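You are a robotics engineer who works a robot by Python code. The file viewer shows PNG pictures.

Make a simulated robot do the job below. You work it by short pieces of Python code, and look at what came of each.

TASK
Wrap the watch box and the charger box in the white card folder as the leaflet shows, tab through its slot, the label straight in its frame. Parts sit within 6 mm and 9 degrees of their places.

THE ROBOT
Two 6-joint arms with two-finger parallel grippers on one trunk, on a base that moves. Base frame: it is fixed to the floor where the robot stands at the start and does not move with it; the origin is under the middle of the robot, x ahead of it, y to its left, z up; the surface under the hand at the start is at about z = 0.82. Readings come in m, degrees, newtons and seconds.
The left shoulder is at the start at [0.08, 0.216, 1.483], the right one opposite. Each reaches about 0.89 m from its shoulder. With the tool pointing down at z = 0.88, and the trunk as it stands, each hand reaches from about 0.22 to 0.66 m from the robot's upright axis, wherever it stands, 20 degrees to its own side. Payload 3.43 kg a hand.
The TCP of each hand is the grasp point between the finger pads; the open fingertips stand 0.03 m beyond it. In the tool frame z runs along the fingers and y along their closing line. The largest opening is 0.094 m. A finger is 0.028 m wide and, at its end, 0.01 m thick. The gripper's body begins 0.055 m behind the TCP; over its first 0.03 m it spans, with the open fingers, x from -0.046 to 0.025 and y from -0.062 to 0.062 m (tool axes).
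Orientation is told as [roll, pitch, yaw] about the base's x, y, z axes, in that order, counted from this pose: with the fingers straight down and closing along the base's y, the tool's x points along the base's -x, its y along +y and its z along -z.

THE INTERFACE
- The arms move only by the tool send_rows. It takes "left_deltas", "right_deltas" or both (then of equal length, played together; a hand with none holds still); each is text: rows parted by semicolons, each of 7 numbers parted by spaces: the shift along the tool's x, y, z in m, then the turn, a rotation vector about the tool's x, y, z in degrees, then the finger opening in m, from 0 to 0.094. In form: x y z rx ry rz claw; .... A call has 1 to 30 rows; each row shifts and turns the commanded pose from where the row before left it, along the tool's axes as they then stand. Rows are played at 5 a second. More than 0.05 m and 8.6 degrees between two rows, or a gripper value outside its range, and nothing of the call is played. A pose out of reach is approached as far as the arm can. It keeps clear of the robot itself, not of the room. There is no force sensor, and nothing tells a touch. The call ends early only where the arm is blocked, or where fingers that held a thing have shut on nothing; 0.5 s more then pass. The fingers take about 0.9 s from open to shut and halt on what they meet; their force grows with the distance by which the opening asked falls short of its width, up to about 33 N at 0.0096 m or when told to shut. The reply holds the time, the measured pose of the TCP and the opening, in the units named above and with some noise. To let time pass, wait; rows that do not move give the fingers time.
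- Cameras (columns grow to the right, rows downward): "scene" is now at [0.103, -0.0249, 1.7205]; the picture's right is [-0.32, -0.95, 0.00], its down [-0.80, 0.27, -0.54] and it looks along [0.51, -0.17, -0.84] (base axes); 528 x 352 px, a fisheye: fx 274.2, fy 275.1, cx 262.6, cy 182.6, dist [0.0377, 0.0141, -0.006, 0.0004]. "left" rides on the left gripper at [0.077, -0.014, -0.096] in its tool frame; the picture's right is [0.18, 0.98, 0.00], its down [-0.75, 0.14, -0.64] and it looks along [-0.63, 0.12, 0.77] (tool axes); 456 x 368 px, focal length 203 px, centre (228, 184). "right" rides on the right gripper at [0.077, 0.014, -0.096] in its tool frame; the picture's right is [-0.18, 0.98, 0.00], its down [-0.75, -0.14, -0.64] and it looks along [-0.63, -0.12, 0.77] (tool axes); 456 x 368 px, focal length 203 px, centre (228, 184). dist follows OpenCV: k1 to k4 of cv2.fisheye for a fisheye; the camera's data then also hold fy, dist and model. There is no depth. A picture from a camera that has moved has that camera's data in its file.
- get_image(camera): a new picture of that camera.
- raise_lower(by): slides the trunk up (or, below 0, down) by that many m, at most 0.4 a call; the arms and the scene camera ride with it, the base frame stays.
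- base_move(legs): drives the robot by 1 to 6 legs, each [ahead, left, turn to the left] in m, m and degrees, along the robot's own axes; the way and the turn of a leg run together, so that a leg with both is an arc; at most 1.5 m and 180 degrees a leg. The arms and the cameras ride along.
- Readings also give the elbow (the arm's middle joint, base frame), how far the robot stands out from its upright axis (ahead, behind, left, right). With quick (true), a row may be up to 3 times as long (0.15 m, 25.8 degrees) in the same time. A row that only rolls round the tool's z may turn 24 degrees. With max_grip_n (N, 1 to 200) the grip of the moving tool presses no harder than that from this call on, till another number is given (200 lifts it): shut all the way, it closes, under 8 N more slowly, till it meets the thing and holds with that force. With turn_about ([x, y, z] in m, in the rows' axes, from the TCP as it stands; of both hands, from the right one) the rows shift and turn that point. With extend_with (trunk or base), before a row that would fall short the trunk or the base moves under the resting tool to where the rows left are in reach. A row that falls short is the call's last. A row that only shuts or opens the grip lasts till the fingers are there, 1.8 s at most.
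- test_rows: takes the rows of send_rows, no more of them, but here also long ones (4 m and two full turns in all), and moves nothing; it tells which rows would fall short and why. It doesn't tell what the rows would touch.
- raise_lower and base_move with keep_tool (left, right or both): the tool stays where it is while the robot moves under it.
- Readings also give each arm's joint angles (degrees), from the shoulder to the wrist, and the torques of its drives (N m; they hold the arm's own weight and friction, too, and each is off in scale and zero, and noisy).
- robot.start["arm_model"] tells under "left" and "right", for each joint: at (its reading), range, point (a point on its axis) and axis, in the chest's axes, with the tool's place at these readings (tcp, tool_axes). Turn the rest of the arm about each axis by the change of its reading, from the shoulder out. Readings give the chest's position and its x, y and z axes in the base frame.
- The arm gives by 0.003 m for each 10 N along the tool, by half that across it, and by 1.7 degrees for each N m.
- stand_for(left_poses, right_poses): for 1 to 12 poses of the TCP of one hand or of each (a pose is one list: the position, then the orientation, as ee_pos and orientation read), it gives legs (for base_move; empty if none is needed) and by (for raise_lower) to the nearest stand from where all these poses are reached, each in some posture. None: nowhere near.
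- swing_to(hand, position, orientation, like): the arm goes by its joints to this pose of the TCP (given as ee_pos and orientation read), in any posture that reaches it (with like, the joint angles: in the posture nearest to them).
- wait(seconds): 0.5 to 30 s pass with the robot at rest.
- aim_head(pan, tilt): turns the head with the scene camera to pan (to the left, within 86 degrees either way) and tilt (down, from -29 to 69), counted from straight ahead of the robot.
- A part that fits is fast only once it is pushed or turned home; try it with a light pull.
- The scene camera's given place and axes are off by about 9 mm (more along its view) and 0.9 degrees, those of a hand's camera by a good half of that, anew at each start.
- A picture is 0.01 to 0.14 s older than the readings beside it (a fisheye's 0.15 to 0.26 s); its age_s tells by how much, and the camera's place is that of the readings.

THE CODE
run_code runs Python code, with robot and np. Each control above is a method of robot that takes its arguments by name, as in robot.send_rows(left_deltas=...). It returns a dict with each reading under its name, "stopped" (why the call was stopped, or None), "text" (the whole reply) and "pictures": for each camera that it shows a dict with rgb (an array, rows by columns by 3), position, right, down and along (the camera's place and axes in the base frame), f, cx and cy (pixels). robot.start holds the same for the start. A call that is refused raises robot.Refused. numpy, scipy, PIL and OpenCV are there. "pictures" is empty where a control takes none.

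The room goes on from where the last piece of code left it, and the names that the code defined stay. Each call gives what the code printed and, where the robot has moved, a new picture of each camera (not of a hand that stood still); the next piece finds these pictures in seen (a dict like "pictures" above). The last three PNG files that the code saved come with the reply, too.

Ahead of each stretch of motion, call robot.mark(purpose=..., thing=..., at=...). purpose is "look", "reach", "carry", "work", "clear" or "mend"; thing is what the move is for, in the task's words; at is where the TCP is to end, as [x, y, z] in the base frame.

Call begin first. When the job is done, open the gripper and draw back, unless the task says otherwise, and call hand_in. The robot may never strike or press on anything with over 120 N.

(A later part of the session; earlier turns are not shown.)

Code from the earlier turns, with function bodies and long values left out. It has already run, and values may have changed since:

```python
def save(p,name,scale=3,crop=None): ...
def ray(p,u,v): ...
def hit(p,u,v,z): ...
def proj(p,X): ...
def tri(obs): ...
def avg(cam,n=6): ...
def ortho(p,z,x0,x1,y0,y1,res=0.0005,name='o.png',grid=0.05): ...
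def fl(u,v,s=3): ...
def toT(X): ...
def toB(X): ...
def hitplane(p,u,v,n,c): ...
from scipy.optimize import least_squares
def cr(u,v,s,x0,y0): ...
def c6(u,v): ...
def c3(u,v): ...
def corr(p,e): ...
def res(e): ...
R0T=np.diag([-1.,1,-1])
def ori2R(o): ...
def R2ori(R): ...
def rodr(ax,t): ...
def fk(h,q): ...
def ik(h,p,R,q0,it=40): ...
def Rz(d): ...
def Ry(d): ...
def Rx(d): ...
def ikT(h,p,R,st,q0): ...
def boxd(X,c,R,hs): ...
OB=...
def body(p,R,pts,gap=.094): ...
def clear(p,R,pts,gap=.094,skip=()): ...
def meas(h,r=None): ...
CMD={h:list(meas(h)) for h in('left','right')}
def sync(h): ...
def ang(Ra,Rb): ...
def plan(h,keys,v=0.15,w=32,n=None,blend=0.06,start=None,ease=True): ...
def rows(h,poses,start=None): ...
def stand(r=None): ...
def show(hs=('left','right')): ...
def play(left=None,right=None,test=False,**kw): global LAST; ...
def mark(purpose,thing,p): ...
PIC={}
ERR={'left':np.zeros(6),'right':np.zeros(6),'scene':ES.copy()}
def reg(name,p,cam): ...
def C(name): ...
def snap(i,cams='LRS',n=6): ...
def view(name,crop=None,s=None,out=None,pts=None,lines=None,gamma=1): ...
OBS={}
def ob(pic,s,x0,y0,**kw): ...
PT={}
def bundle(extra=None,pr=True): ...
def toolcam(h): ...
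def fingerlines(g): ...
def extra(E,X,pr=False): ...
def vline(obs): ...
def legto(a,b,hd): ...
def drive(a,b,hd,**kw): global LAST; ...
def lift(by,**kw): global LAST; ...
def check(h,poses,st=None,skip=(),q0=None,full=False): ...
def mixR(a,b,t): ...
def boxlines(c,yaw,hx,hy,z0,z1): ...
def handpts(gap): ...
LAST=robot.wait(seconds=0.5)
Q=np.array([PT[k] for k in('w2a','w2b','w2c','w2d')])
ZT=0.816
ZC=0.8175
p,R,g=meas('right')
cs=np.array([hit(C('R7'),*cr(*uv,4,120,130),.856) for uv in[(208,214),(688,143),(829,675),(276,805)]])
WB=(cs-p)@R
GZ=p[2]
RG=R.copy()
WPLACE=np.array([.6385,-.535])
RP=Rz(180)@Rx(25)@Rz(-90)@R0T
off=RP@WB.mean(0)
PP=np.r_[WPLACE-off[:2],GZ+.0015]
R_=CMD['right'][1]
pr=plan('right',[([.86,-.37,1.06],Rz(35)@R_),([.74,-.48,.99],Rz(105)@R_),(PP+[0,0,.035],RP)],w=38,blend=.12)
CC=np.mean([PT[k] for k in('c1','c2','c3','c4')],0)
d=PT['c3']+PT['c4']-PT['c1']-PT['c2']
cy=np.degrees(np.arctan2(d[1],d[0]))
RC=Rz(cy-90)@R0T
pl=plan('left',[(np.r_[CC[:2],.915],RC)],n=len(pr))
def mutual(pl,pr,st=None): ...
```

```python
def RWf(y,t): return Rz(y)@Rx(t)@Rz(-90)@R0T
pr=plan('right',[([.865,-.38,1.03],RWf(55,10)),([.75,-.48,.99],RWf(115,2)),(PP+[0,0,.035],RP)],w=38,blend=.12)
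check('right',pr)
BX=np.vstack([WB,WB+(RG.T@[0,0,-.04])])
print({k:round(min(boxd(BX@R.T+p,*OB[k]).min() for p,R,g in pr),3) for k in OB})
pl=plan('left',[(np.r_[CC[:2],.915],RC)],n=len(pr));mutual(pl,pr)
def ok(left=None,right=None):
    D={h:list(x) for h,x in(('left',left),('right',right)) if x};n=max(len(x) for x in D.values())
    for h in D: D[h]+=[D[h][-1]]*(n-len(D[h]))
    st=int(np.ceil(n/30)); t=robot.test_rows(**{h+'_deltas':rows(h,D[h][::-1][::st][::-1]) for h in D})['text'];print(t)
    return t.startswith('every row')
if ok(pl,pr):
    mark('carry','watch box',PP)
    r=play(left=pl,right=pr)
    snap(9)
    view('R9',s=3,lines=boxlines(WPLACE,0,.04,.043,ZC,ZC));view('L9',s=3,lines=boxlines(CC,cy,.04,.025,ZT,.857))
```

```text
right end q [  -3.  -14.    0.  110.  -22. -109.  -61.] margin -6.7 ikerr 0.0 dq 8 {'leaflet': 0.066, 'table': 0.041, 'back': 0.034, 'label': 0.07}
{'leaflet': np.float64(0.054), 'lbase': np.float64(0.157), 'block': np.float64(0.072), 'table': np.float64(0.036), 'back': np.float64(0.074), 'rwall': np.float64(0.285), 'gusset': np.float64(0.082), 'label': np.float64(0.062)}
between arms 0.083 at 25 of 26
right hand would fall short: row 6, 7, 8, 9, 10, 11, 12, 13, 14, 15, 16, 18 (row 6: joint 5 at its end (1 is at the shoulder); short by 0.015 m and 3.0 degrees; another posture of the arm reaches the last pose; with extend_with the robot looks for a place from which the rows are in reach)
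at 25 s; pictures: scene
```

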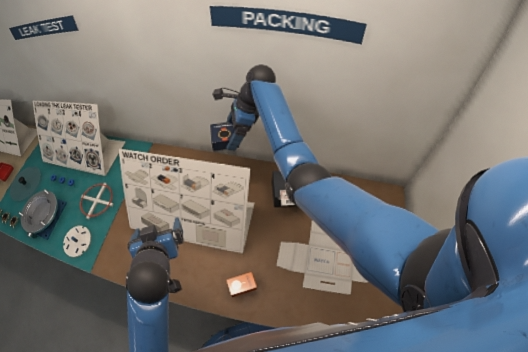

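```python
pr=plan('right',[([.885,-.36,1.03],RWf(45,2)),([.76,-.48,.99],RWf(110,-3)),([.67,-.50,.925],RWf(150,5)),(PP+[0,0,.035],RP)],w=38,blend=.08)
check('right',pr)
print({k:round(float(min(boxd(BX@R.T+p,*OB[k]).min() for p,R,g in pr)),3) for k in OB})
pl=plan('left',[(np.r_[CC[:2],.915],RC)],n=len(pr));mutual(pl,pr)
ok(pl,pr);print(len(pr))
```

```text
right end q [  -3.  -14.    0.  110.  -22. -109.  -61.] margin -1.3 ikerr 0.0 dq 9 {'leaflet': 0.049, 'table': 0.041, 'back': 0.034, 'label': 0.067}
{'leaflet': 0.068, 'lbase': 0.149, 'block': 0.058, 'table': 0.036, 'back': 0.072, 'rwall': 0.283, 'gusset': 0.088, 'label': 0.049}
between arms 0.083 at 26 of 27
right hand would fall short: row 10, 12, 24, 25, 26 (row 10: joint 5 at its end (1 is at the shoulder); short by 0.021 m and 7.0 degrees; another posture of the arm reaches the last pose; with extend_with the robot looks for a place from which the rows are in reach)
27
at 25 s; pictures: scene
```

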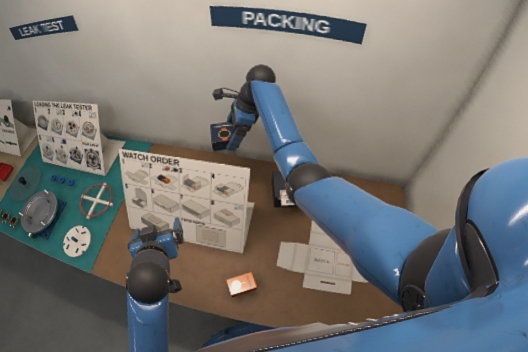

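```python
pr=plan('right',[([.885,-.36,1.02],RWf(45,0)),([.77,-.48,.985],RWf(110,-10)),([.67,-.50,.905],RWf(155,2)),(PP+[0,0,.025],RP)],w=38,blend=.08)
check('right',pr,full=True)
print({k:round(float(min(boxd(BX@R.T+p,*OB[k]).min() for p,R,g in pr)),3) for k in OB})
pl=plan('left',[(np.r_[CC[:2],.915],RC)],n=len(pr));mutual(pl,pr)
ok(pl,pr);ok(None,pr);print(len(pr))
```

```text
[ 0.897 -0.197  1.071] [   1.   44.    0.   63.   24. -102.  103.] 0.0 {'back': 0.034}
[ 0.895 -0.221  1.063] [   2.   42.    0.   66.   21. -104.   99.] 0.0 {'back': 0.037}
[ 0.893 -0.25   1.055] [   3.   39.    0.   70.   17. -107.   93.] 0.0 {'back': 0.041}
[ 0.891 -0.278  1.046] [   4.   37.    0.   73.   13. -109.   88.] 0.0 {'back': 0.046}
[ 0.889 -0.306  1.037] [   5.   34.    0.   77.    8. -111.   81.] 0.0 {}
[ 0.884 -0.332  1.029] [   6.   31.    0.   80.    5. -112.   75.] 0.0 {}
[ 0.878 -0.354  1.022] [   7.   28.    0.   84.    2. -112.   67.] 0.0 {'leaflet': 0.041}
[ 0.869 -0.373  1.016] [   8.   25.    0.   89.   -0. -112.   60.] 0.0 {'leaflet': 0.038}
[ 0.857 -0.389  1.012] [   8.   21.    0.   93.   -1. -112.   52.] 0.0 {'leaflet': 0.049}
[ 0.844 -0.403  1.008] [   9.   18.    0.   98.   -2. -112.   43.] 0.0 {}
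[ 0.831 -0.417  1.003] [  10.   14.    0.  102.   -2. -111.   35.] 0.0 {}
[ 0.818 -0.43   0.999] [  11.   11.    0.  106.   -1. -111.   26.] 0.0 {}
[ 0.804 -0.444  0.995] [  13.    7.    0.  109.   -1. -110.   17.] 0.0 {}
[ 0.791 -0.457  0.991] [  14.    4.    0.  113.   -0. -109.    9.] 0.0 {}
[ 0.777 -0.468  0.985] [  16.    1.    0.  115.    0. -108.    0.] 0.0 {}
[ 0.762 -0.477  0.976] [  17.   -2.    0.  116.    1. -107.   -8.] 0.0 {}
[ 0.747 -0.484  0.966] [  17.   -4.    0.  117.    1. -106.  -16.] 0.0 {}
[ 0.731 -0.488  0.954] [  17.   -6.    0.  117.    1. -106.  -23.] 0.0 {}
[ 0.715 -0.491  0.941] [  17.   -8.    0.  117.    1. -105.  -30.] 0.0 {}
[ 0.699 -0.494  0.928] [  16.  -10.    0.  116.   -0. -105.  -37.] 0.0 {}
[ 0.685 -0.497  0.917] [  15.  -12.    0.  116.   -2. -104.  -43.] 0.0 {}
[ 0.672 -0.5    0.907] [  13.  -13.    0.  115.   -4. -104.  -48.] 0.0 {}
[ 0.662 -0.502  0.899] [  10.  -13.    0.  114.   -8. -105.  -52.] 0.0 {}
[ 0.654 -0.504  0.893] [   6.  -14.    0.  112.  -12. -105.  -55.] 0.0 {'table': 0.043}
[ 0.647 -0.506  0.888] [   2.  -14.    0.  110.  -16. -106.  -57.] 0.0 {'table': 0.038}
[ 0.641 -0.507  0.883] [  -1.  -14.    0.  109.  -20. -107.  -59.] 0.0 {'table': 0.033}
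[ 0.638 -0.508  0.881] [  -3.  -14.    0.  108.  -22. -107.  -60.] 0.0 {'table': 0.031}
right end q [  -3.  -14.    0.  108.  -22. -107.  -60.] margin 2.7 ikerr 0.0 dq 9 {'leaflet': 0.038, 'block': 0.074, 'table': 0.031, 'back': 0.034, 'label': 0.058}
{'leaflet': 0.069, 'lbase': 0.141, 'block': 0.046, 'table': 0.024, 'back': 0.072, 'rwall': 0.284, 'gusset': 0.088, 'label': 0.037}
between arms 0.08 at 26 of 27
every row is in reach
every row is in reach
27
at 25 s; pictures: scene
```

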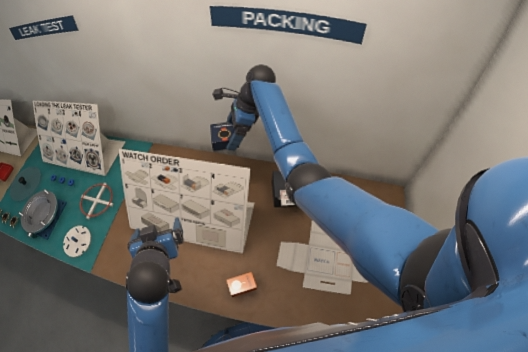

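```python
mark('carry','watch box',PP)
r=play(left=pl,right=pr)
snap(9)
view('R9',(60,120,400,368),4,lines=boxlines(WPLACE,0,.04,.043,ZC,ZC));view('L9',(60,120,456,368),3,lines=boxlines(CC,cy,.04,.025,ZT,.857))
```

```text
left T [ 0.506  -0.2989  0.9153] [ 0.1  0.  31. ] gap 0.094 err mm [1.  0.2 0.3] deg 0.2 q [-48.4, -3.9, 0.0, 108.1, 0.0, -104.2, 48.3] tau [1.0, 8.5, 0.78, 6.25, 0.26, 0.08, -0.06]
right T [ 0.637  -0.5091  0.8828] [-0.2 25.2 89.8] gap 0.0834 err mm [-0.7 -1.2  2. ] deg 0.3 q [-2.7, -14.1, 0.0, 108.3, -21.7, -107.4, -60.1] tau [-0.02, 5.13, -0.26, 6.82, -0.43, -0.3, -0.07]
stand [ 0.235 -0.427 31.094  1.443] t 31.1 stopped None
R9 scale 4 origin 60 120
L9 scale 3 origin 60 120
at 31 s; pictures: scene, right, left, R9.png, L9.png
```

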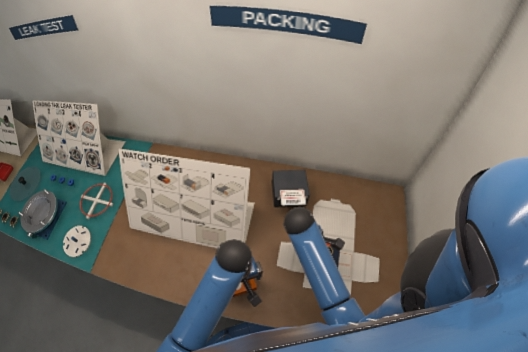

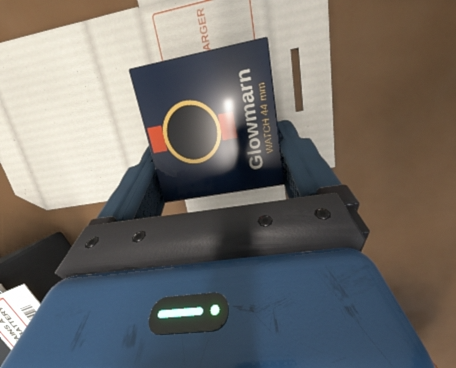

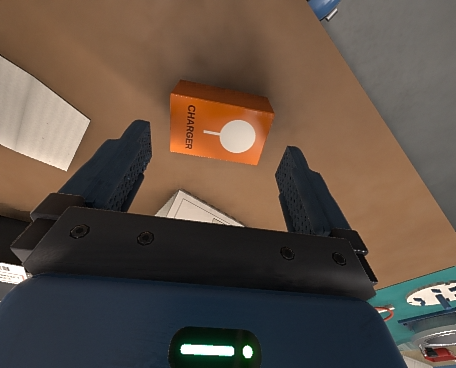

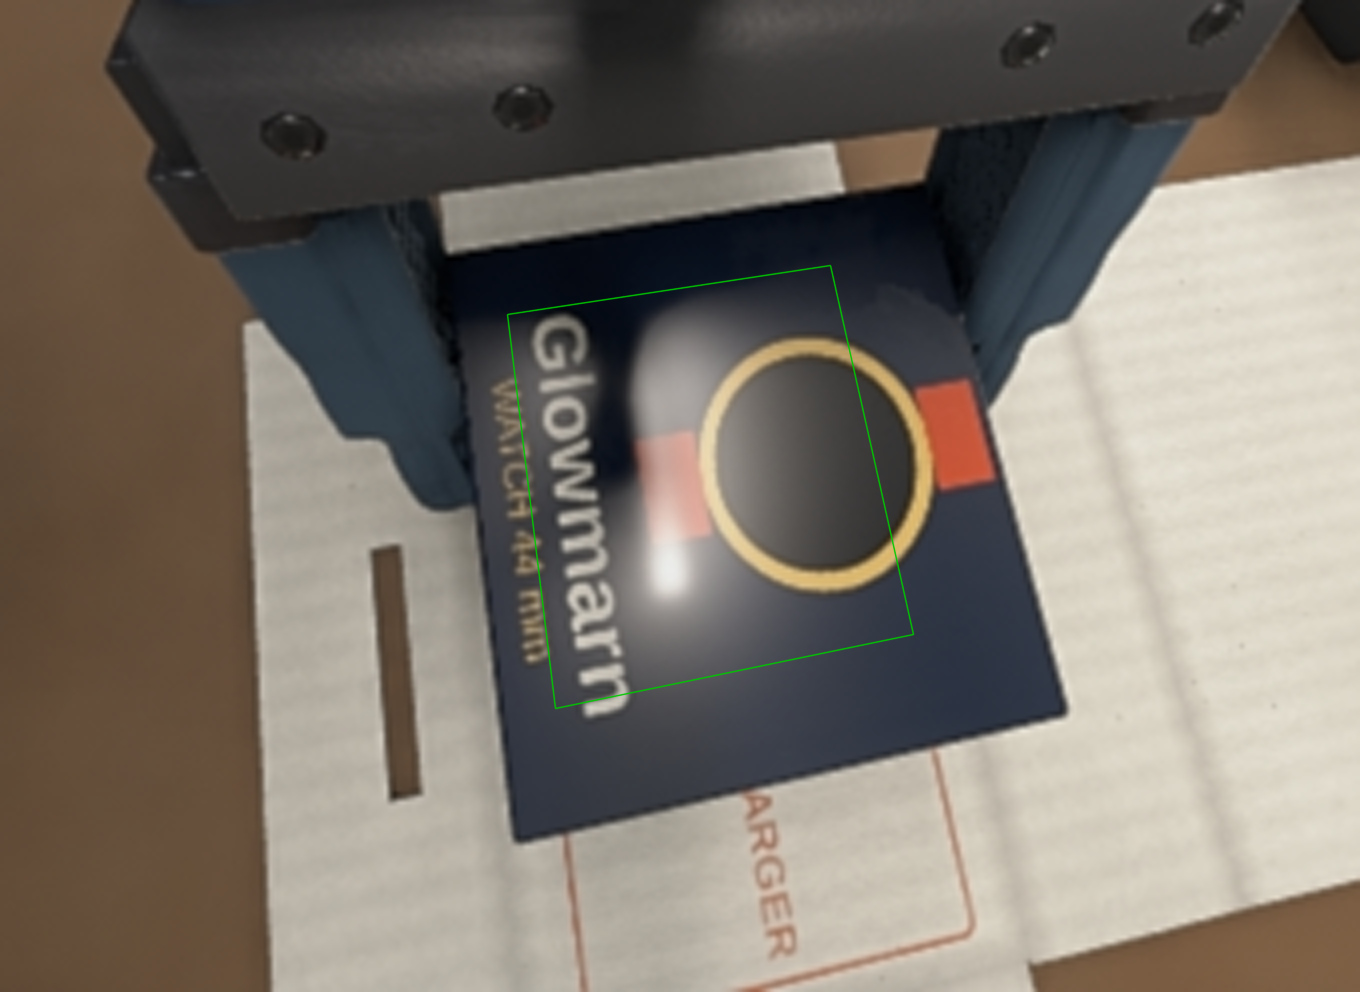

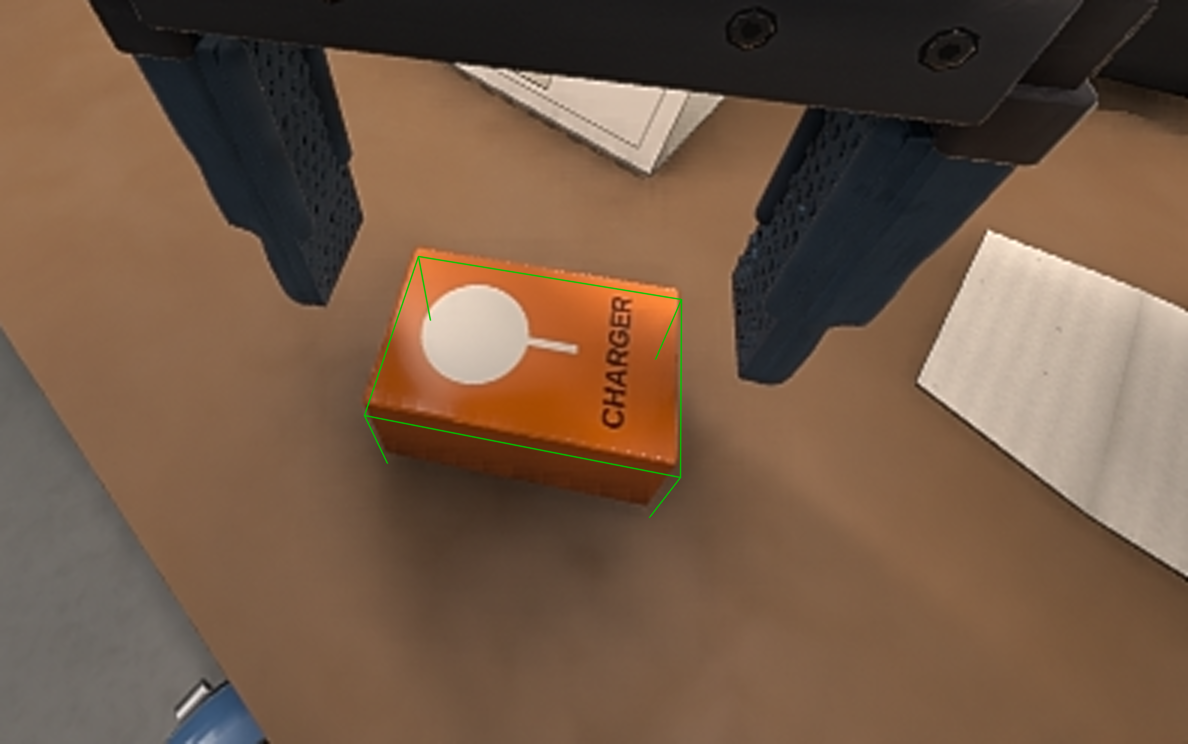

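```python
ob('R9',4,60,120,fL=(242,323),sl1=(370,549),sl4=(401,544),sl2=(389,801),sl3=(422,795),bBR=(1030,965),oC_BR=(976,936),bwR=(1243,907))
ob('L9',3,60,120,c4=(417,248),c1=(678,287),c2=(679,463),c3=(365,403),c3b=(387,451),ltF=(916,382),ltB=(988,230),lfBR=(649,176))
from scipy.sparse import lil_matrix
PE={}
def C(name): return corr(PIC[name],ERR[PIC[name]['cam']]+PE.get(name,0))
def bundle(pr=(),ex2=None):
    names=[k for k in OBS if len(OBS[k])>1]
    X0=[tri([(C(n),*uv) for n,uv in OBS[k].items()])[0] for k in names]
    pics=sorted({n for k in names for n in OBS[k]});npc=len(pics)
    II={n:[i for i,k in enumerate(names) if n in OBS[k]] for n in pics};UV={n:np.array([OBS[names[i]][n] for i in II[n]]) for n in pics}
    sg=np.concatenate([[.002]*3+[.004]*3 if n[0]=='S' else [.0007]*3+[.002]*3 for n in pics])
    def f(x):
        E={'left':x[:6],'right':x[6:12],'scene':x[12:18]};pe=x[18:18+6*npc].reshape(-1,6);X=x[18+6*npc:].reshape(-1,3);o=[]
        for n,e in zip(pics,pe): o.append(((proj(corr(PIC[n],E[PIC[n]['cam']]+e),X[II[n]])-UV[n])/.4).ravel())
        o+=[x[0:3]/.004,x[3:6]/.007,x[6:9]/.004,x[9:12]/.007,x[12:15]/.007,x[15:18]/.011,pe.ravel()/sg,extra(E,None)]
        if ex2: o.append(ex2(dict(zip(names,X))))
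        return np.concatenate(o)
    r=least_squares(f,np.r_[ERR['left'],ERR['right'],ERR['scene'],np.ravel([PE.get(n,np.zeros(6)) for n in pics]),np.ravel(X0)],loss='soft_l1',f_scale=2,x_scale=.01,max_nfev=15)
    ERR.update(left=r.x[:6],right=r.x[6:12],scene=r.x[12:18]);print(ERR)
    PE.update(zip(pics,r.x[18:18+6*npc].reshape(-1,6)));PT.update(zip(names,r.x[18+6*npc:].reshape(-1,3)))
    for k in pr: print(k,PT[k],{n:round(float(np.linalg.norm(proj(C(n),PT[k])[0]-uv)),1) for n,uv in OBS[k].items()})
bundle('fL fR sl1 sl2 sl3 sl4 bBR bBL bFL oC_BR oW_BL oW_BR ltF ltB lidL lidR c1 c2 c3 c4 c3b wFRt wFLt wBLt wBRt wFLb'.split())
print(PE['R9'],PE['L9'])
```

```text
{'left': array([-0.0068, -0.0018,  0.0011,  0.0023, -0.0013, -0.0004]), 'right': array([-0.0045, -0.006 , -0.0052, -0.0046, -0.0083,  0.0031]), 'scene': array([-0.0101, -0.0041,  0.0045,  0.0085,  0.02  ,  0.0036])}
fL [ 0.5401 -0.4846  0.8189] {'R2': 0.2, 'R0': 0.2, 'S0': 0.6, 'S4': 0.2, 'S5': 0.3, 'S2': 0.1, 'R9': 0.1}
fR [ 0.5406 -0.6418  0.8183] {'R2': 0.2, 'R0': 0.2, 'S4': 0.6}
sl1 [ 0.5646 -0.5385  0.8189] {'R2': 0.1, 'R0': 0.1, 'R9': 0.1}
sl2 [ 0.5647 -0.5871  0.8193] {'R2': 0.2, 'R0': 0.2, 'R9': 0.1}
sl3 [ 0.5709 -0.5874  0.8183] {'R2': 0.2, 'R0': 0.3, 'R9': 0.2}
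sl4 [ 0.5708 -0.5387  0.818 ] {'R2': 0.3, 'R0': 0.2, 'R9': 0.1}
bBR [ 0.6881 -0.6427  0.8162] {'R2': 0.1, 'L1': 0.0, 'S0': 0.2, 'R9': 0.1}
bBL [ 0.6869 -0.4845  0.8181] {'R2': 0.1, 'L0': 0.1, 'L1': 0.3, 'S0': 0.4}
bFL [ 0.5866 -0.485   0.8186] {'R2': 0.2, 'R0': 0.2, 'S0': 0.3}
oC_BR [ 0.678  -0.6349  0.8173] {'R2': 0.2, 'R9': 0.1}
oW_BL [ 0.6769 -0.4922  0.8194] {'L0': 0.1, 'L1': 0.2, 'R2': 0.0}
oW_BR [ 0.6774 -0.5778  0.8189] {'L1': 0.0, 'R2': 0.0}
ltF [ 0.5948 -0.3905  0.8189] {'R2': 0.3, 'L0': 0.4, 'S0': 0.3, 'S4': 0.6, 'S5': 0.6, 'S2': 0.6, 'L9': 0.1}
ltB [ 0.6773 -0.3905  0.8198] {'R2': 0.1, 'L1': 0.4, 'S0': 0.8, 'R3': 0.2, 'S4': 0.4, 'S5': 0.2, 'S2': 0.4, 'L9': 0.3}
lidL [ 0.8395 -0.4842  0.8182] {'L1': 0.8, 'S0': 0.7, 'R3': 0.4}
lidR [ 0.8417 -0.6421  0.8172] {'L1': 0.3, 'S0': 0.2, 'R3': 0.2}
c1 [ 0.5478 -0.3199  0.8575] {'R0': 0.3, 'L0': 0.8, 'S0': 0.4, 'R4': 1.6, 'L9': 0.9}
c2 [ 0.5056 -0.3452  0.8577] {'R0': 0.4, 'L0': 0.3, 'S0': 0.8, 'R4': 0.6, 'L9': 0.1}
c3 [ 0.4648 -0.277   0.8572] {'R0': 0.2, 'L0': 0.1, 'S0': 1.1, 'R4': 0.2, 'L9': 0.2}
c4 [ 0.5067 -0.2519  0.8582] {'R0': 0.1, 'L0': 0.3, 'S0': 0.6, 'R4': 0.3, 'L9': 0.1}
c3b [ 0.465  -0.277   0.8192] {'R0': 0.3, 'L0': 0.2, 'L9': 0.3}
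wFRt [ 0.8753 -0.2408  0.8563] {'R0': 0.1, 'R2': 0.1, 'R4': 0.1}
wFLt [ 0.8481 -0.1644  0.8559] {'R2': 0.3, 'R3': 0.6, 'R4': 0.3}
wBLt [ 0.9228 -0.1358  0.8562] {'R2': 0.2, 'R4': 0.2}
wBRt [ 0.9517 -0.212   0.8555] {'R0': 0.1, 'R2': 0.1, 'R4': 0.2}
wFLb [ 0.847  -0.1653  0.8194] {'R2': 0.3, 'R3': 0.3}
[ 0.0005 -0.0005  0.0002  0.0008  0.0009 -0.0006] [ 0.0006  0.001  -0.0006  0.0001  0.0009 -0.0002]
at 31 s; pictures: none, as the robot has not moved
```

```python
ZT=.817;ZC=.8185
def err(h): return meas(h)[0]-CMD[h][0]
WPLACE=np.array([.6376,-.535]);CPLACE=np.array([.6378,-.6095])
PP=np.r_[WPLACE-off[:2],GZ+.0012]
CC=np.mean([PT[k] for k in('c1','c2','c3','c4')],0)
pr=plan('right',[(PP-err('right'),RP)],n=7)
pl=plan('left',[(np.r_[CC[:2],.854]-err('left'),RC)],n=7)
mark('carry','watch box',PP)
r=play(left=pl,right=pr)
snap(10,'LR')
view('R10',(60,120,400,368),3);view('L10',(60,120,456,368),3)
```

```text
left T [ 0.5056 -0.2997  0.8541] [ 0.  0. 31.] gap 0.094 err mm [ 0.3 -1.   0.4] deg 0.1 q [-48.5, -4.2, 0.0, 97.4, 0.0, -93.2, 48.4] tau [0.27, 7.85, 0.82, 6.7, 0.16, 0.04, -0.03]
right T [ 0.6359 -0.508   0.8558] [-0.1 25.  89.7] gap 0.0834 err mm [-1.5 -1.3  2.3] deg 0.3 q [-2.9, -13.7, 0.0, 103.1, -21.0, -103.2, -58.2] tau [-0.11, 4.15, 0.0, 5.2, 0.07, 0.0, -0.01]
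stand [ 0.235 -0.428 31.09   1.442] t 32.7 stopped None
R10 scale 3 origin 60 120
L10 scale 3 origin 60 120
at 33 s; pictures: scene, right, left, R10.png, L10.png
```

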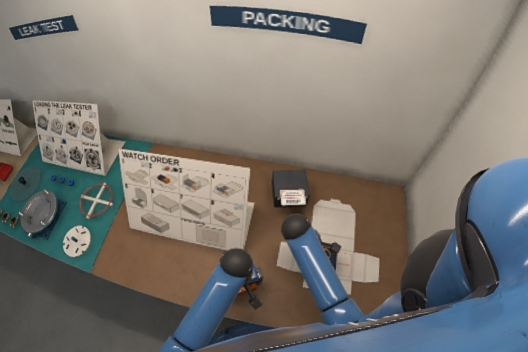

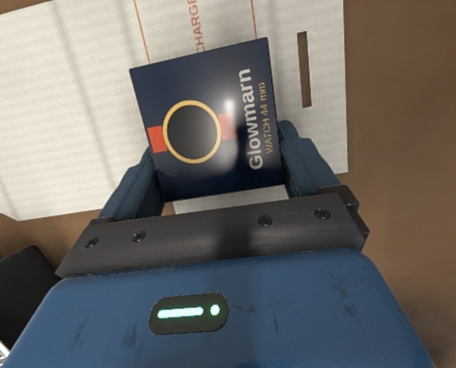

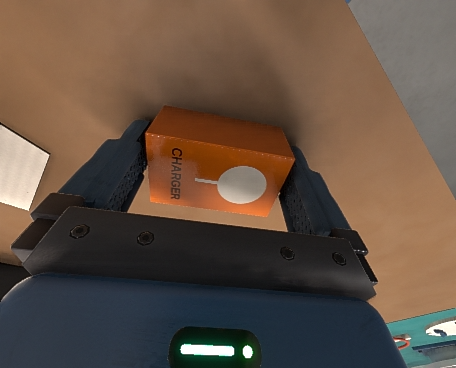

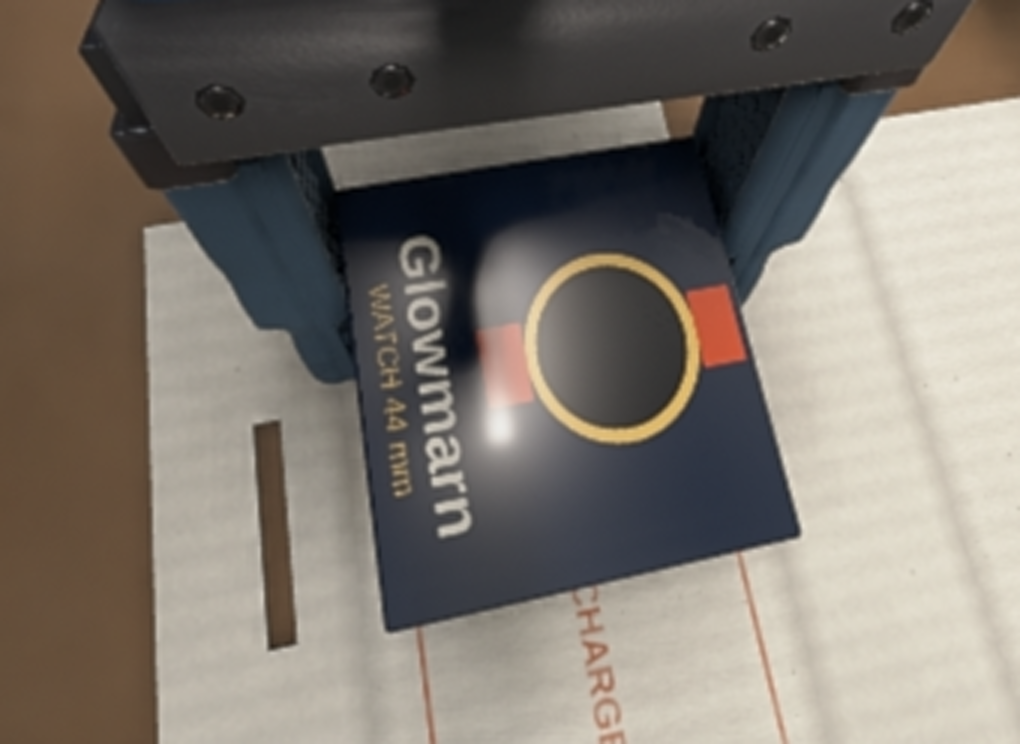

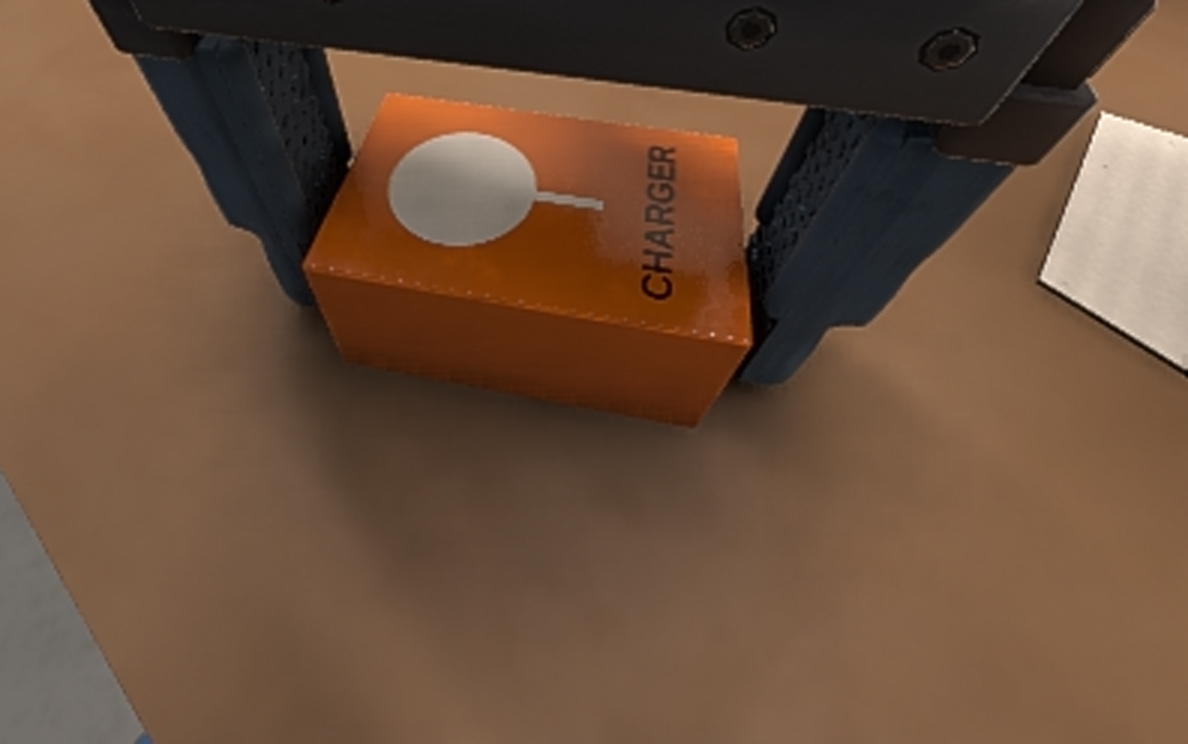

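```python
mark('clear','watch box',[.637,-.70,.92])
r=play(left=[(CMD['left'][0],RC,0.)],right=[(CMD['right'][0],RP,.094)],max_grip_n=20)
snap(11,'L'); GL=meas('left')
pr=plan('right',[(CMD['right'][0]+[0,0,.05],Rz(180)@Rx(20)@Rz(-90)@R0T),([.637,-.70,.92],R0T)],w=38,blend=.08)
pl=plan('left',[(CMD['left'][0]+[0.01,0,.07],)],n=len(pr)-4)
check('right',pr);mutual(pl,pr)
if ok(pl,pr): r=play(left=pl,right=pr)
snap(12)
view('L11',(60,120,456,368),3);view('R12',s=3,lines=boxlines(WPLACE,0,.04,.041,ZC,.857))
```

```text
left T [ 0.5052 -0.2993  0.854 ] [-0.  -0.1 31. ] gap 0.0827 err mm [-0.1 -0.6  0.3] deg 0.2 q [-48.4, -4.3, 0.0, 97.4, 0.0, -93.1, 48.4] tau [0.62, 8.3, 0.8, 6.4, -0.1, 0.11, -0.07]
right T [ 0.6356 -0.5081  0.8557] [ 0.1 24.9 89.8] gap 0.0939 err mm [-1.8 -1.3  2.2] deg 0.3 q [-2.8, -13.7, 0.0, 103.0, -20.9, -103.0, -58.2] tau [0.23, 4.37, 0.02, 5.12, -0.41, 0.18, -0.1]
stand [ 0.235 -0.428 31.098  1.442] t 33.8 stopped None
right end q [  61.  -15.    0.  119.   -0. -104.  -30.] margin 6.9 ikerr 0.0 dq 5 {'table': 0.015}
between arms 0.097 at 0 of 16
right hand would fall short: row 9, 10, 11, 12, 13, 14, 15, 16 (row 9: the arm would meet the robot's body; short by 0.008 m and 4.0 degrees; no clear posture reaches the last pose from here; it does with the base 0.071 m ahead and 0.071 to the left; it does with the tool turned by [-13.0, 7.0, 0.0] degrees about the base axes; with extend_with the robot looks for a place from which the rows are in reach)
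L11 scale 3 origin 60 120
R12 scale 3 origin 0 0
at 34 s; pictures: scene, right, left, L11.png, R12.png
```

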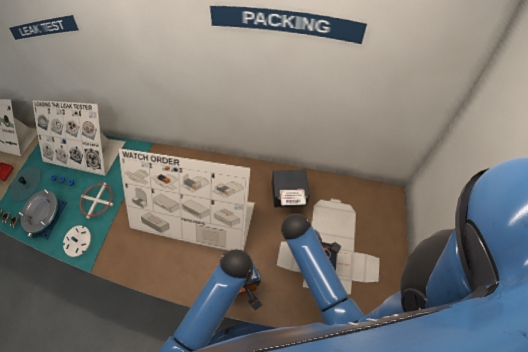

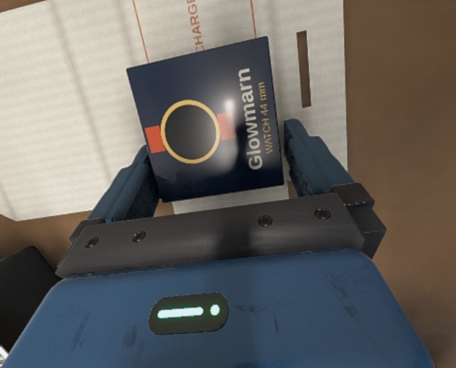

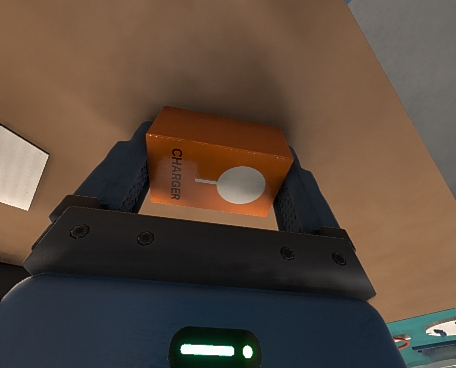

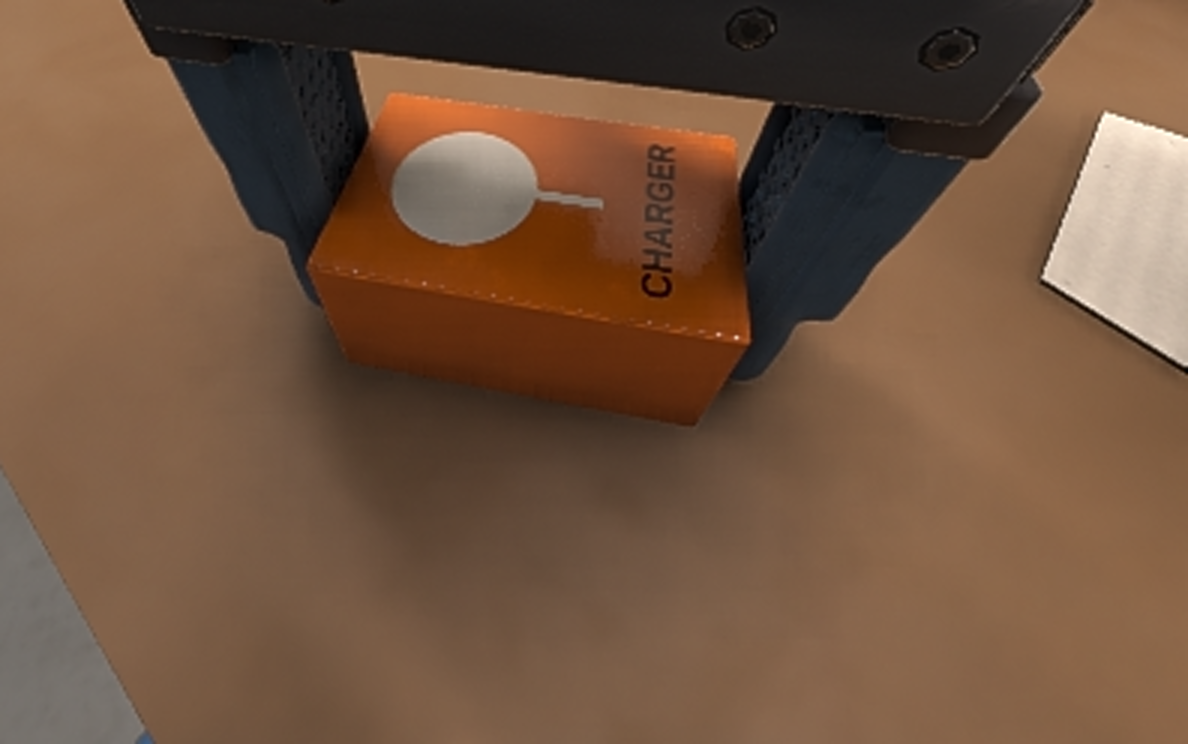

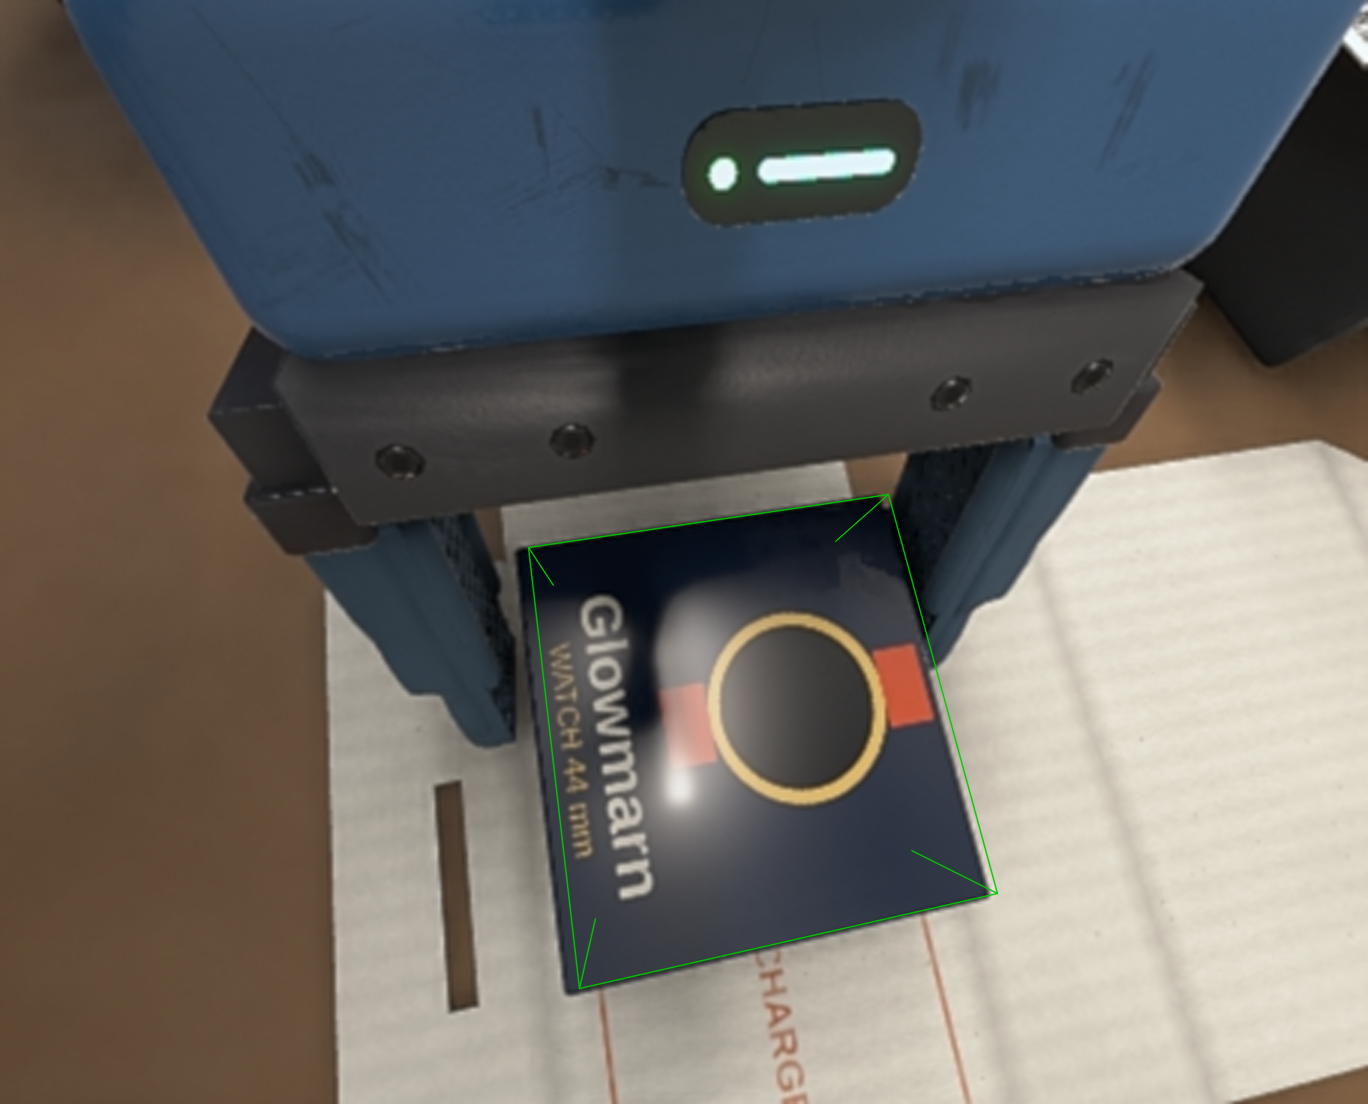

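```python
st2=(.225,-.46,-8)
pr=plan('right',[(CMD['right'][0]+[0,0.004,.055],Rz(180)@Rx(20)@Rz(-90)@R0T),([.68,-.43,.94],Rz(39)@R0T)],w=38,blend=.08)
pl=plan('left',[(CMD['left'][0]+[0.0,0.01,.08],)],n=len(pr)-3)
check('right',pr);mutual(pl,pr)
mark('clear','watch box',[.68,-.43,.94])
if ok(pl,pr):
    r=play(left=pl,right=pr)
    s=stand()
    for h in CMD: print(h,np.array([st2[0],st2[1],0])+Rz(st2[2]-s[2])@(CMD[h][0]-[s[0],s[1],0]))
    snap(13,'RS')
    mark('carry','charger box',[*CPLACE,.856])
    drive(*st2)
    snap(14)
    view('R14',s=3,lines=boxlines(WPLACE,0,.04,.041,ZC,.857))
```

```text
right end q [   3.   -8.    0.  116.    0. -109.  -11.] margin 3.2 ikerr 0.0 dq 7 {'table': 0.015, 'label': 0.071}
between arms 0.096 at 4 of 11
every row is in reach
left T [ 0.5062 -0.289   0.9347] [ 0.  -0.2 31. ] gap 0.0826 err mm [ 0.9 -0.3  1. ] deg 0.2 q [-46.7, -3.8, 0.0, 111.4, -0.1, -107.5, 46.6] tau [0.44, 7.19, 0.76, 6.69, 0.12, 0.03, -0.08]
right T [ 0.6804 -0.4305  0.9433] [-0.2  0.1 38.9] gap 0.094 err mm [ 0.4 -0.5  3.3] deg 0.2 q [3.2, -7.7, 0.0, 116.8, -0.2, -109.3, -11.0] tau [-0.39, 6.85, 0.13, 6.29, -0.01, 0.02, -0.17]
stand [ 0.235 -0.426 31.094  1.444] t 36.4 stopped None
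left [ 0.5215 -0.5238  0.9337]
right [ 0.568  -0.7437  0.94  ]
left T [ 0.5191 -0.5261  0.9339] [-0.1 -0.1 -9. ] gap 0.0826 err mm [0. 0. 0.] deg 0.0 q [-46.7, -3.9, 0.0, 111.4, -0.1, -107.4, 46.6] tau [0.53, 7.93, 0.44, 6.75, 0.18, 0.06, -0.09]
right T [ 0.5611 -0.7471  0.9429] [-0.2  0.3 -1. ] gap 0.094 err mm [0. 0. 0.] deg 0.0 q [3.1, -7.7, 0.0, 116.8, -0.2, -109.3, -11.1] tau [-0.71, 6.73, -0.11, 6.22, -0.08, 0.03, -0.07]
stand [ 0.223 -0.457 -8.908  1.443] t 38.8 stopped None
[0.428, 0.361, 0.348, 0.328]
R14 scale 3 origin 0 0
at 39 s; pictures: scene, right, left, R14.png
```

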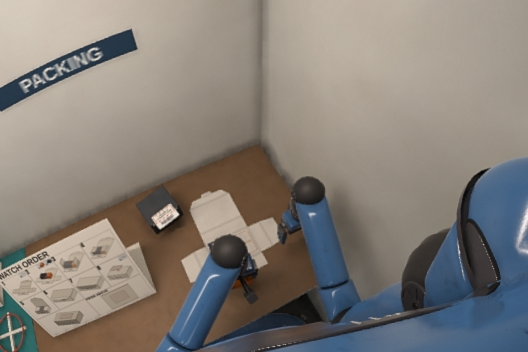

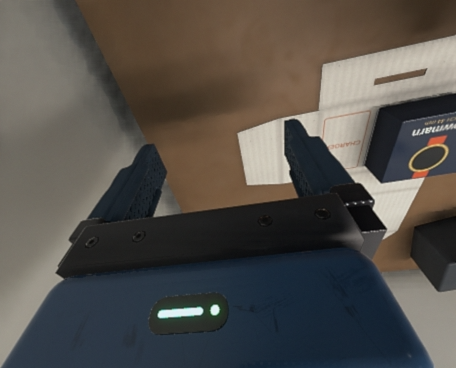

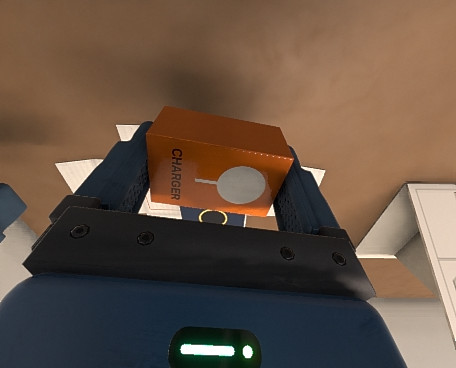

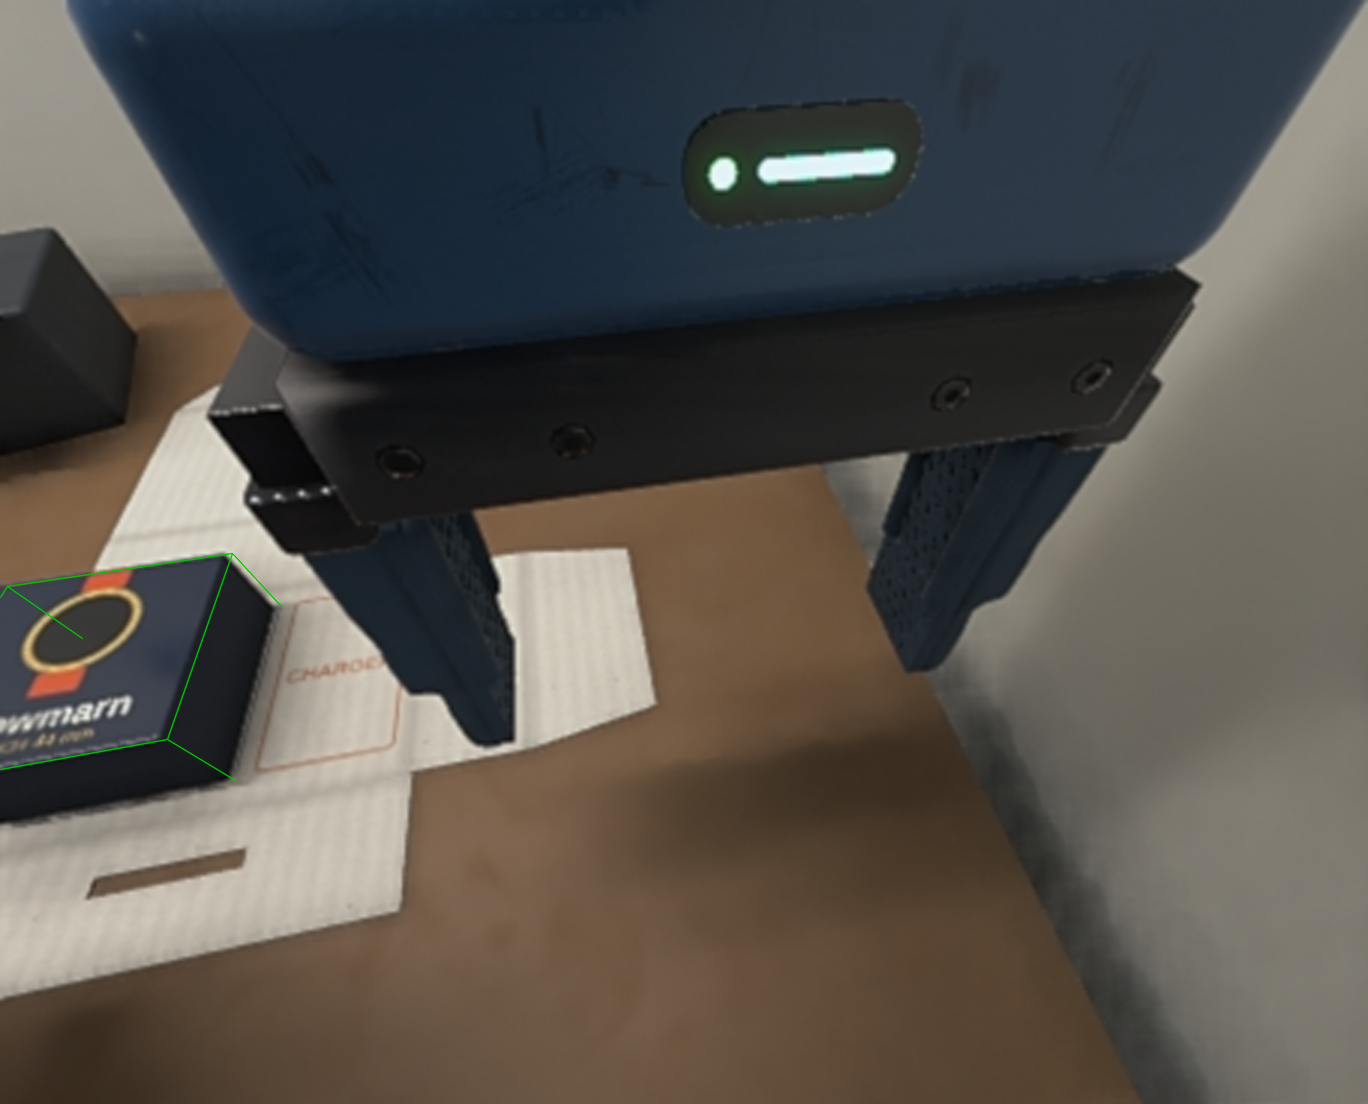

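```python
ob('R14',3,0,0,rtF=(657,704),rtB=(627,548),fR=(401,911),bFR=(411,772),sl1=(86,899),sl4=(94,879),sl2=(243,868),sl3=(247,848),oC_FL=(257,772),lidL=(174,412))
cs=np.array([hit(C('L11'),*cr(*uv,3,60,120),.857) for uv in[(391,93),(736,136),(751,341),(307,264)]])
CB=(cs-GL[0])@GL[1];print(CB,CB.mean(0))
RCP=Rz(-90)@R0T; PC=np.r_[CPLACE-(RCP@CB.mean(0))[:2],GL[0][2]+.0012];print(PC)
pl=plan('left',[(PC+[-.012,.004,.062],Rz(-84)@R0T),(PC+[0,0,.042],RCP)],w=38,blend=.12)
check('left',pl);mutual(pl,[CMD['right']])
mark('carry','charger box',PC)
if ok(pl): r=play(left=pl)
snap(15,'LR')
view('L15',s=3,lines=boxlines(WPLACE,0,.04,.041,ZC,.857)+[[PT[k] for k in('bFL','fL','fR')],[PT[k] for k in('sl1','sl2','sl3','sl4','sl1')],[PT['bBL'],PT['lidL']]])
```

```text
[[-0.0272  0.0413 -0.003 ]
 [-0.0275 -0.0372 -0.003 ]
 [ 0.022  -0.037  -0.003 ]
 [ 0.0214  0.0421 -0.003 ]] [-0.0028  0.0023 -0.003 ]
[ 0.6355 -0.6067  0.8552]
left end q [-41.  17.   0.  79.   0. -96. -41.] margin 7.8 ikerr 0.0 dq 8 {'table': 0.05}
between arms 0.041 at 11 of 13
every row is in reach
left T [ 0.6367 -0.6053  0.8966] [  0.    0.  -90.1] gap 0.0826 err mm [ 1.2  1.4 -0.6] deg 0.1 q [-40.2, 16.7, 0.0, 79.2, 0.0, -95.9, -40.9] tau [-0.16, 14.79, 1.01, 6.68, -0.01, 0.09, -0.03]
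stand [ 0.223 -0.459 -8.879  1.443] t 41.7 stopped None
L15 scale 3 origin 0 0
at 42 s; pictures: scene, left, L15.png
```

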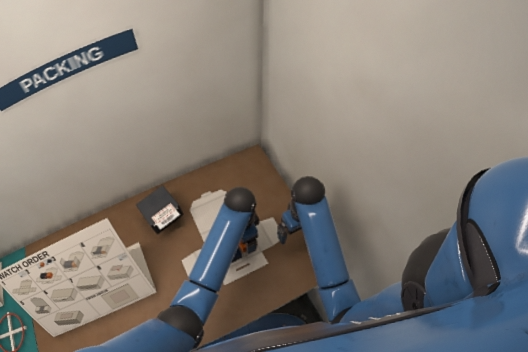

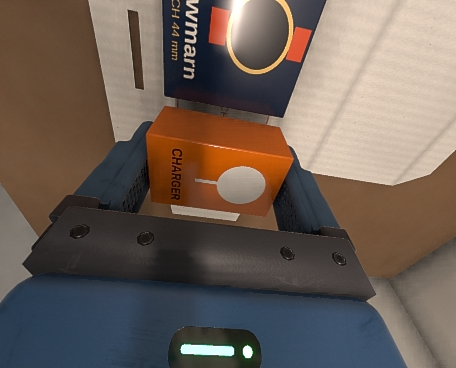

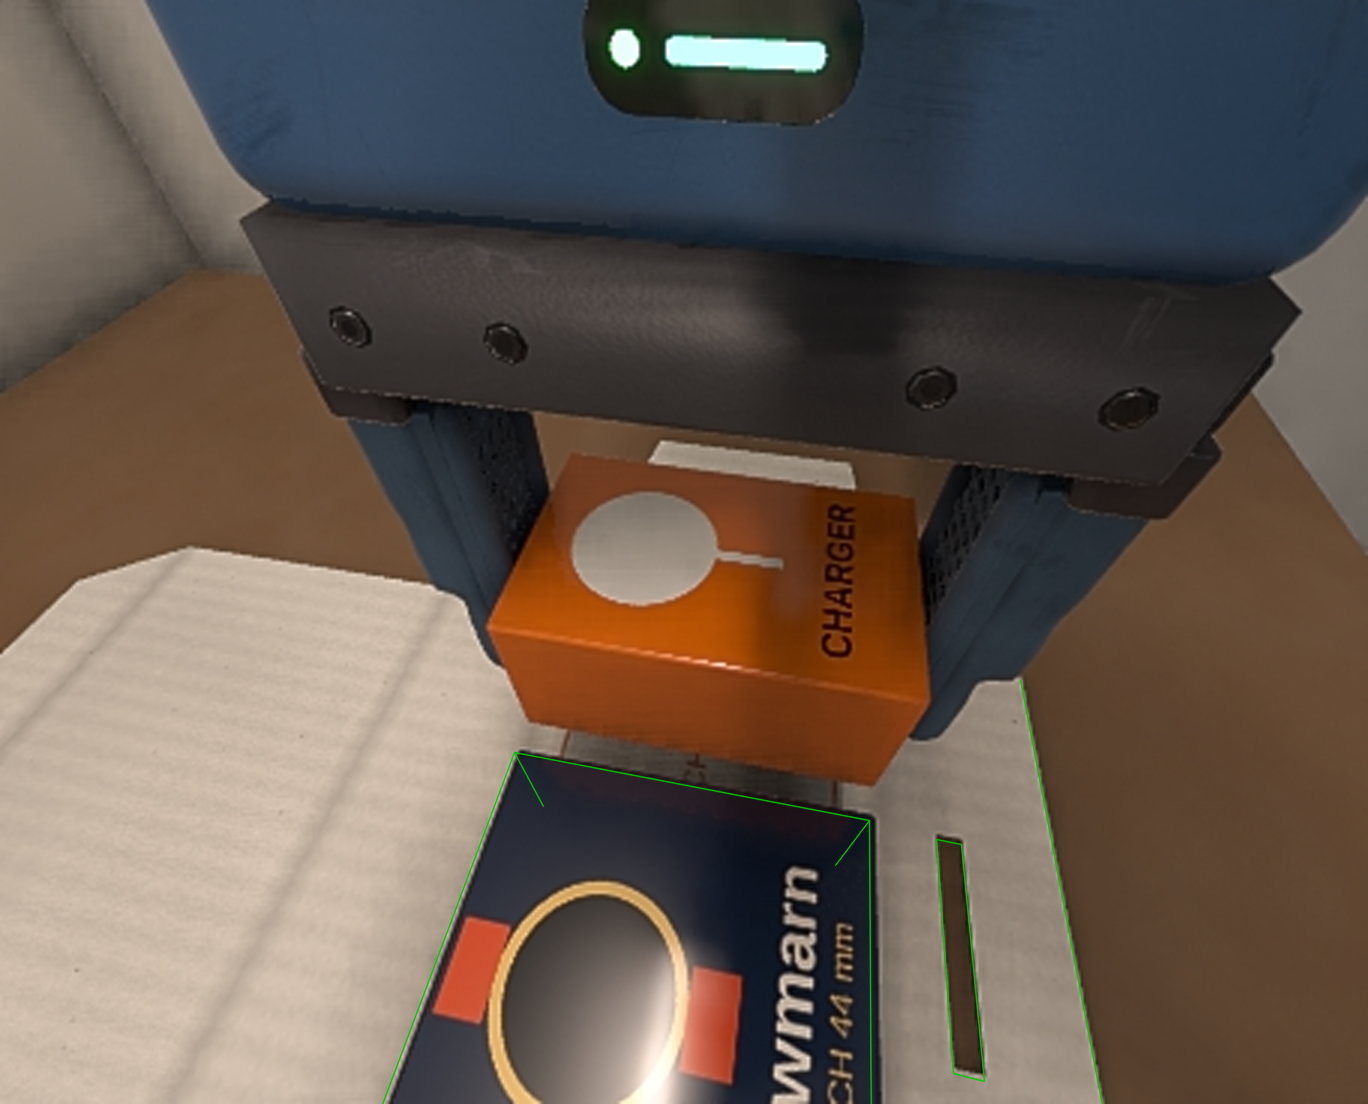

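```python
ob('L15',3,0,0,sl3=(936,836),sl2=(962,840),sl4=(953,1070),sl1=(985,1076),lidR=(189,546),tkR=(77,580),rtB=(662,440),rtF=(851,462))
PC[0]=.6367
pl=plan('left',[(PC-err('left'),RCP)],n=6)
r=play(left=pl)
snap(16,'LR')
view('R16',(0,100,260,340),4,lines=boxlines(CPLACE,0,.04,.0245,ZC,.857))
```

```text
left T [ 0.6358 -0.6087  0.8561] [  0.1  -0.1 -90. ] gap 0.0826 err mm [ 0.3 -0.6  0.3] deg 0.1 q [-40.4, 17.7, 0.0, 70.4, 0.0, -88.0, -40.7] tau [0.84, 15.43, 0.68, 6.05, 0.16, 0.08, -0.05]
stand [ 0.222 -0.459 -8.879  1.443] t 43.4 stopped None
R16 scale 4 origin 0 100
at 43 s; pictures: scene, left, R16.png
```

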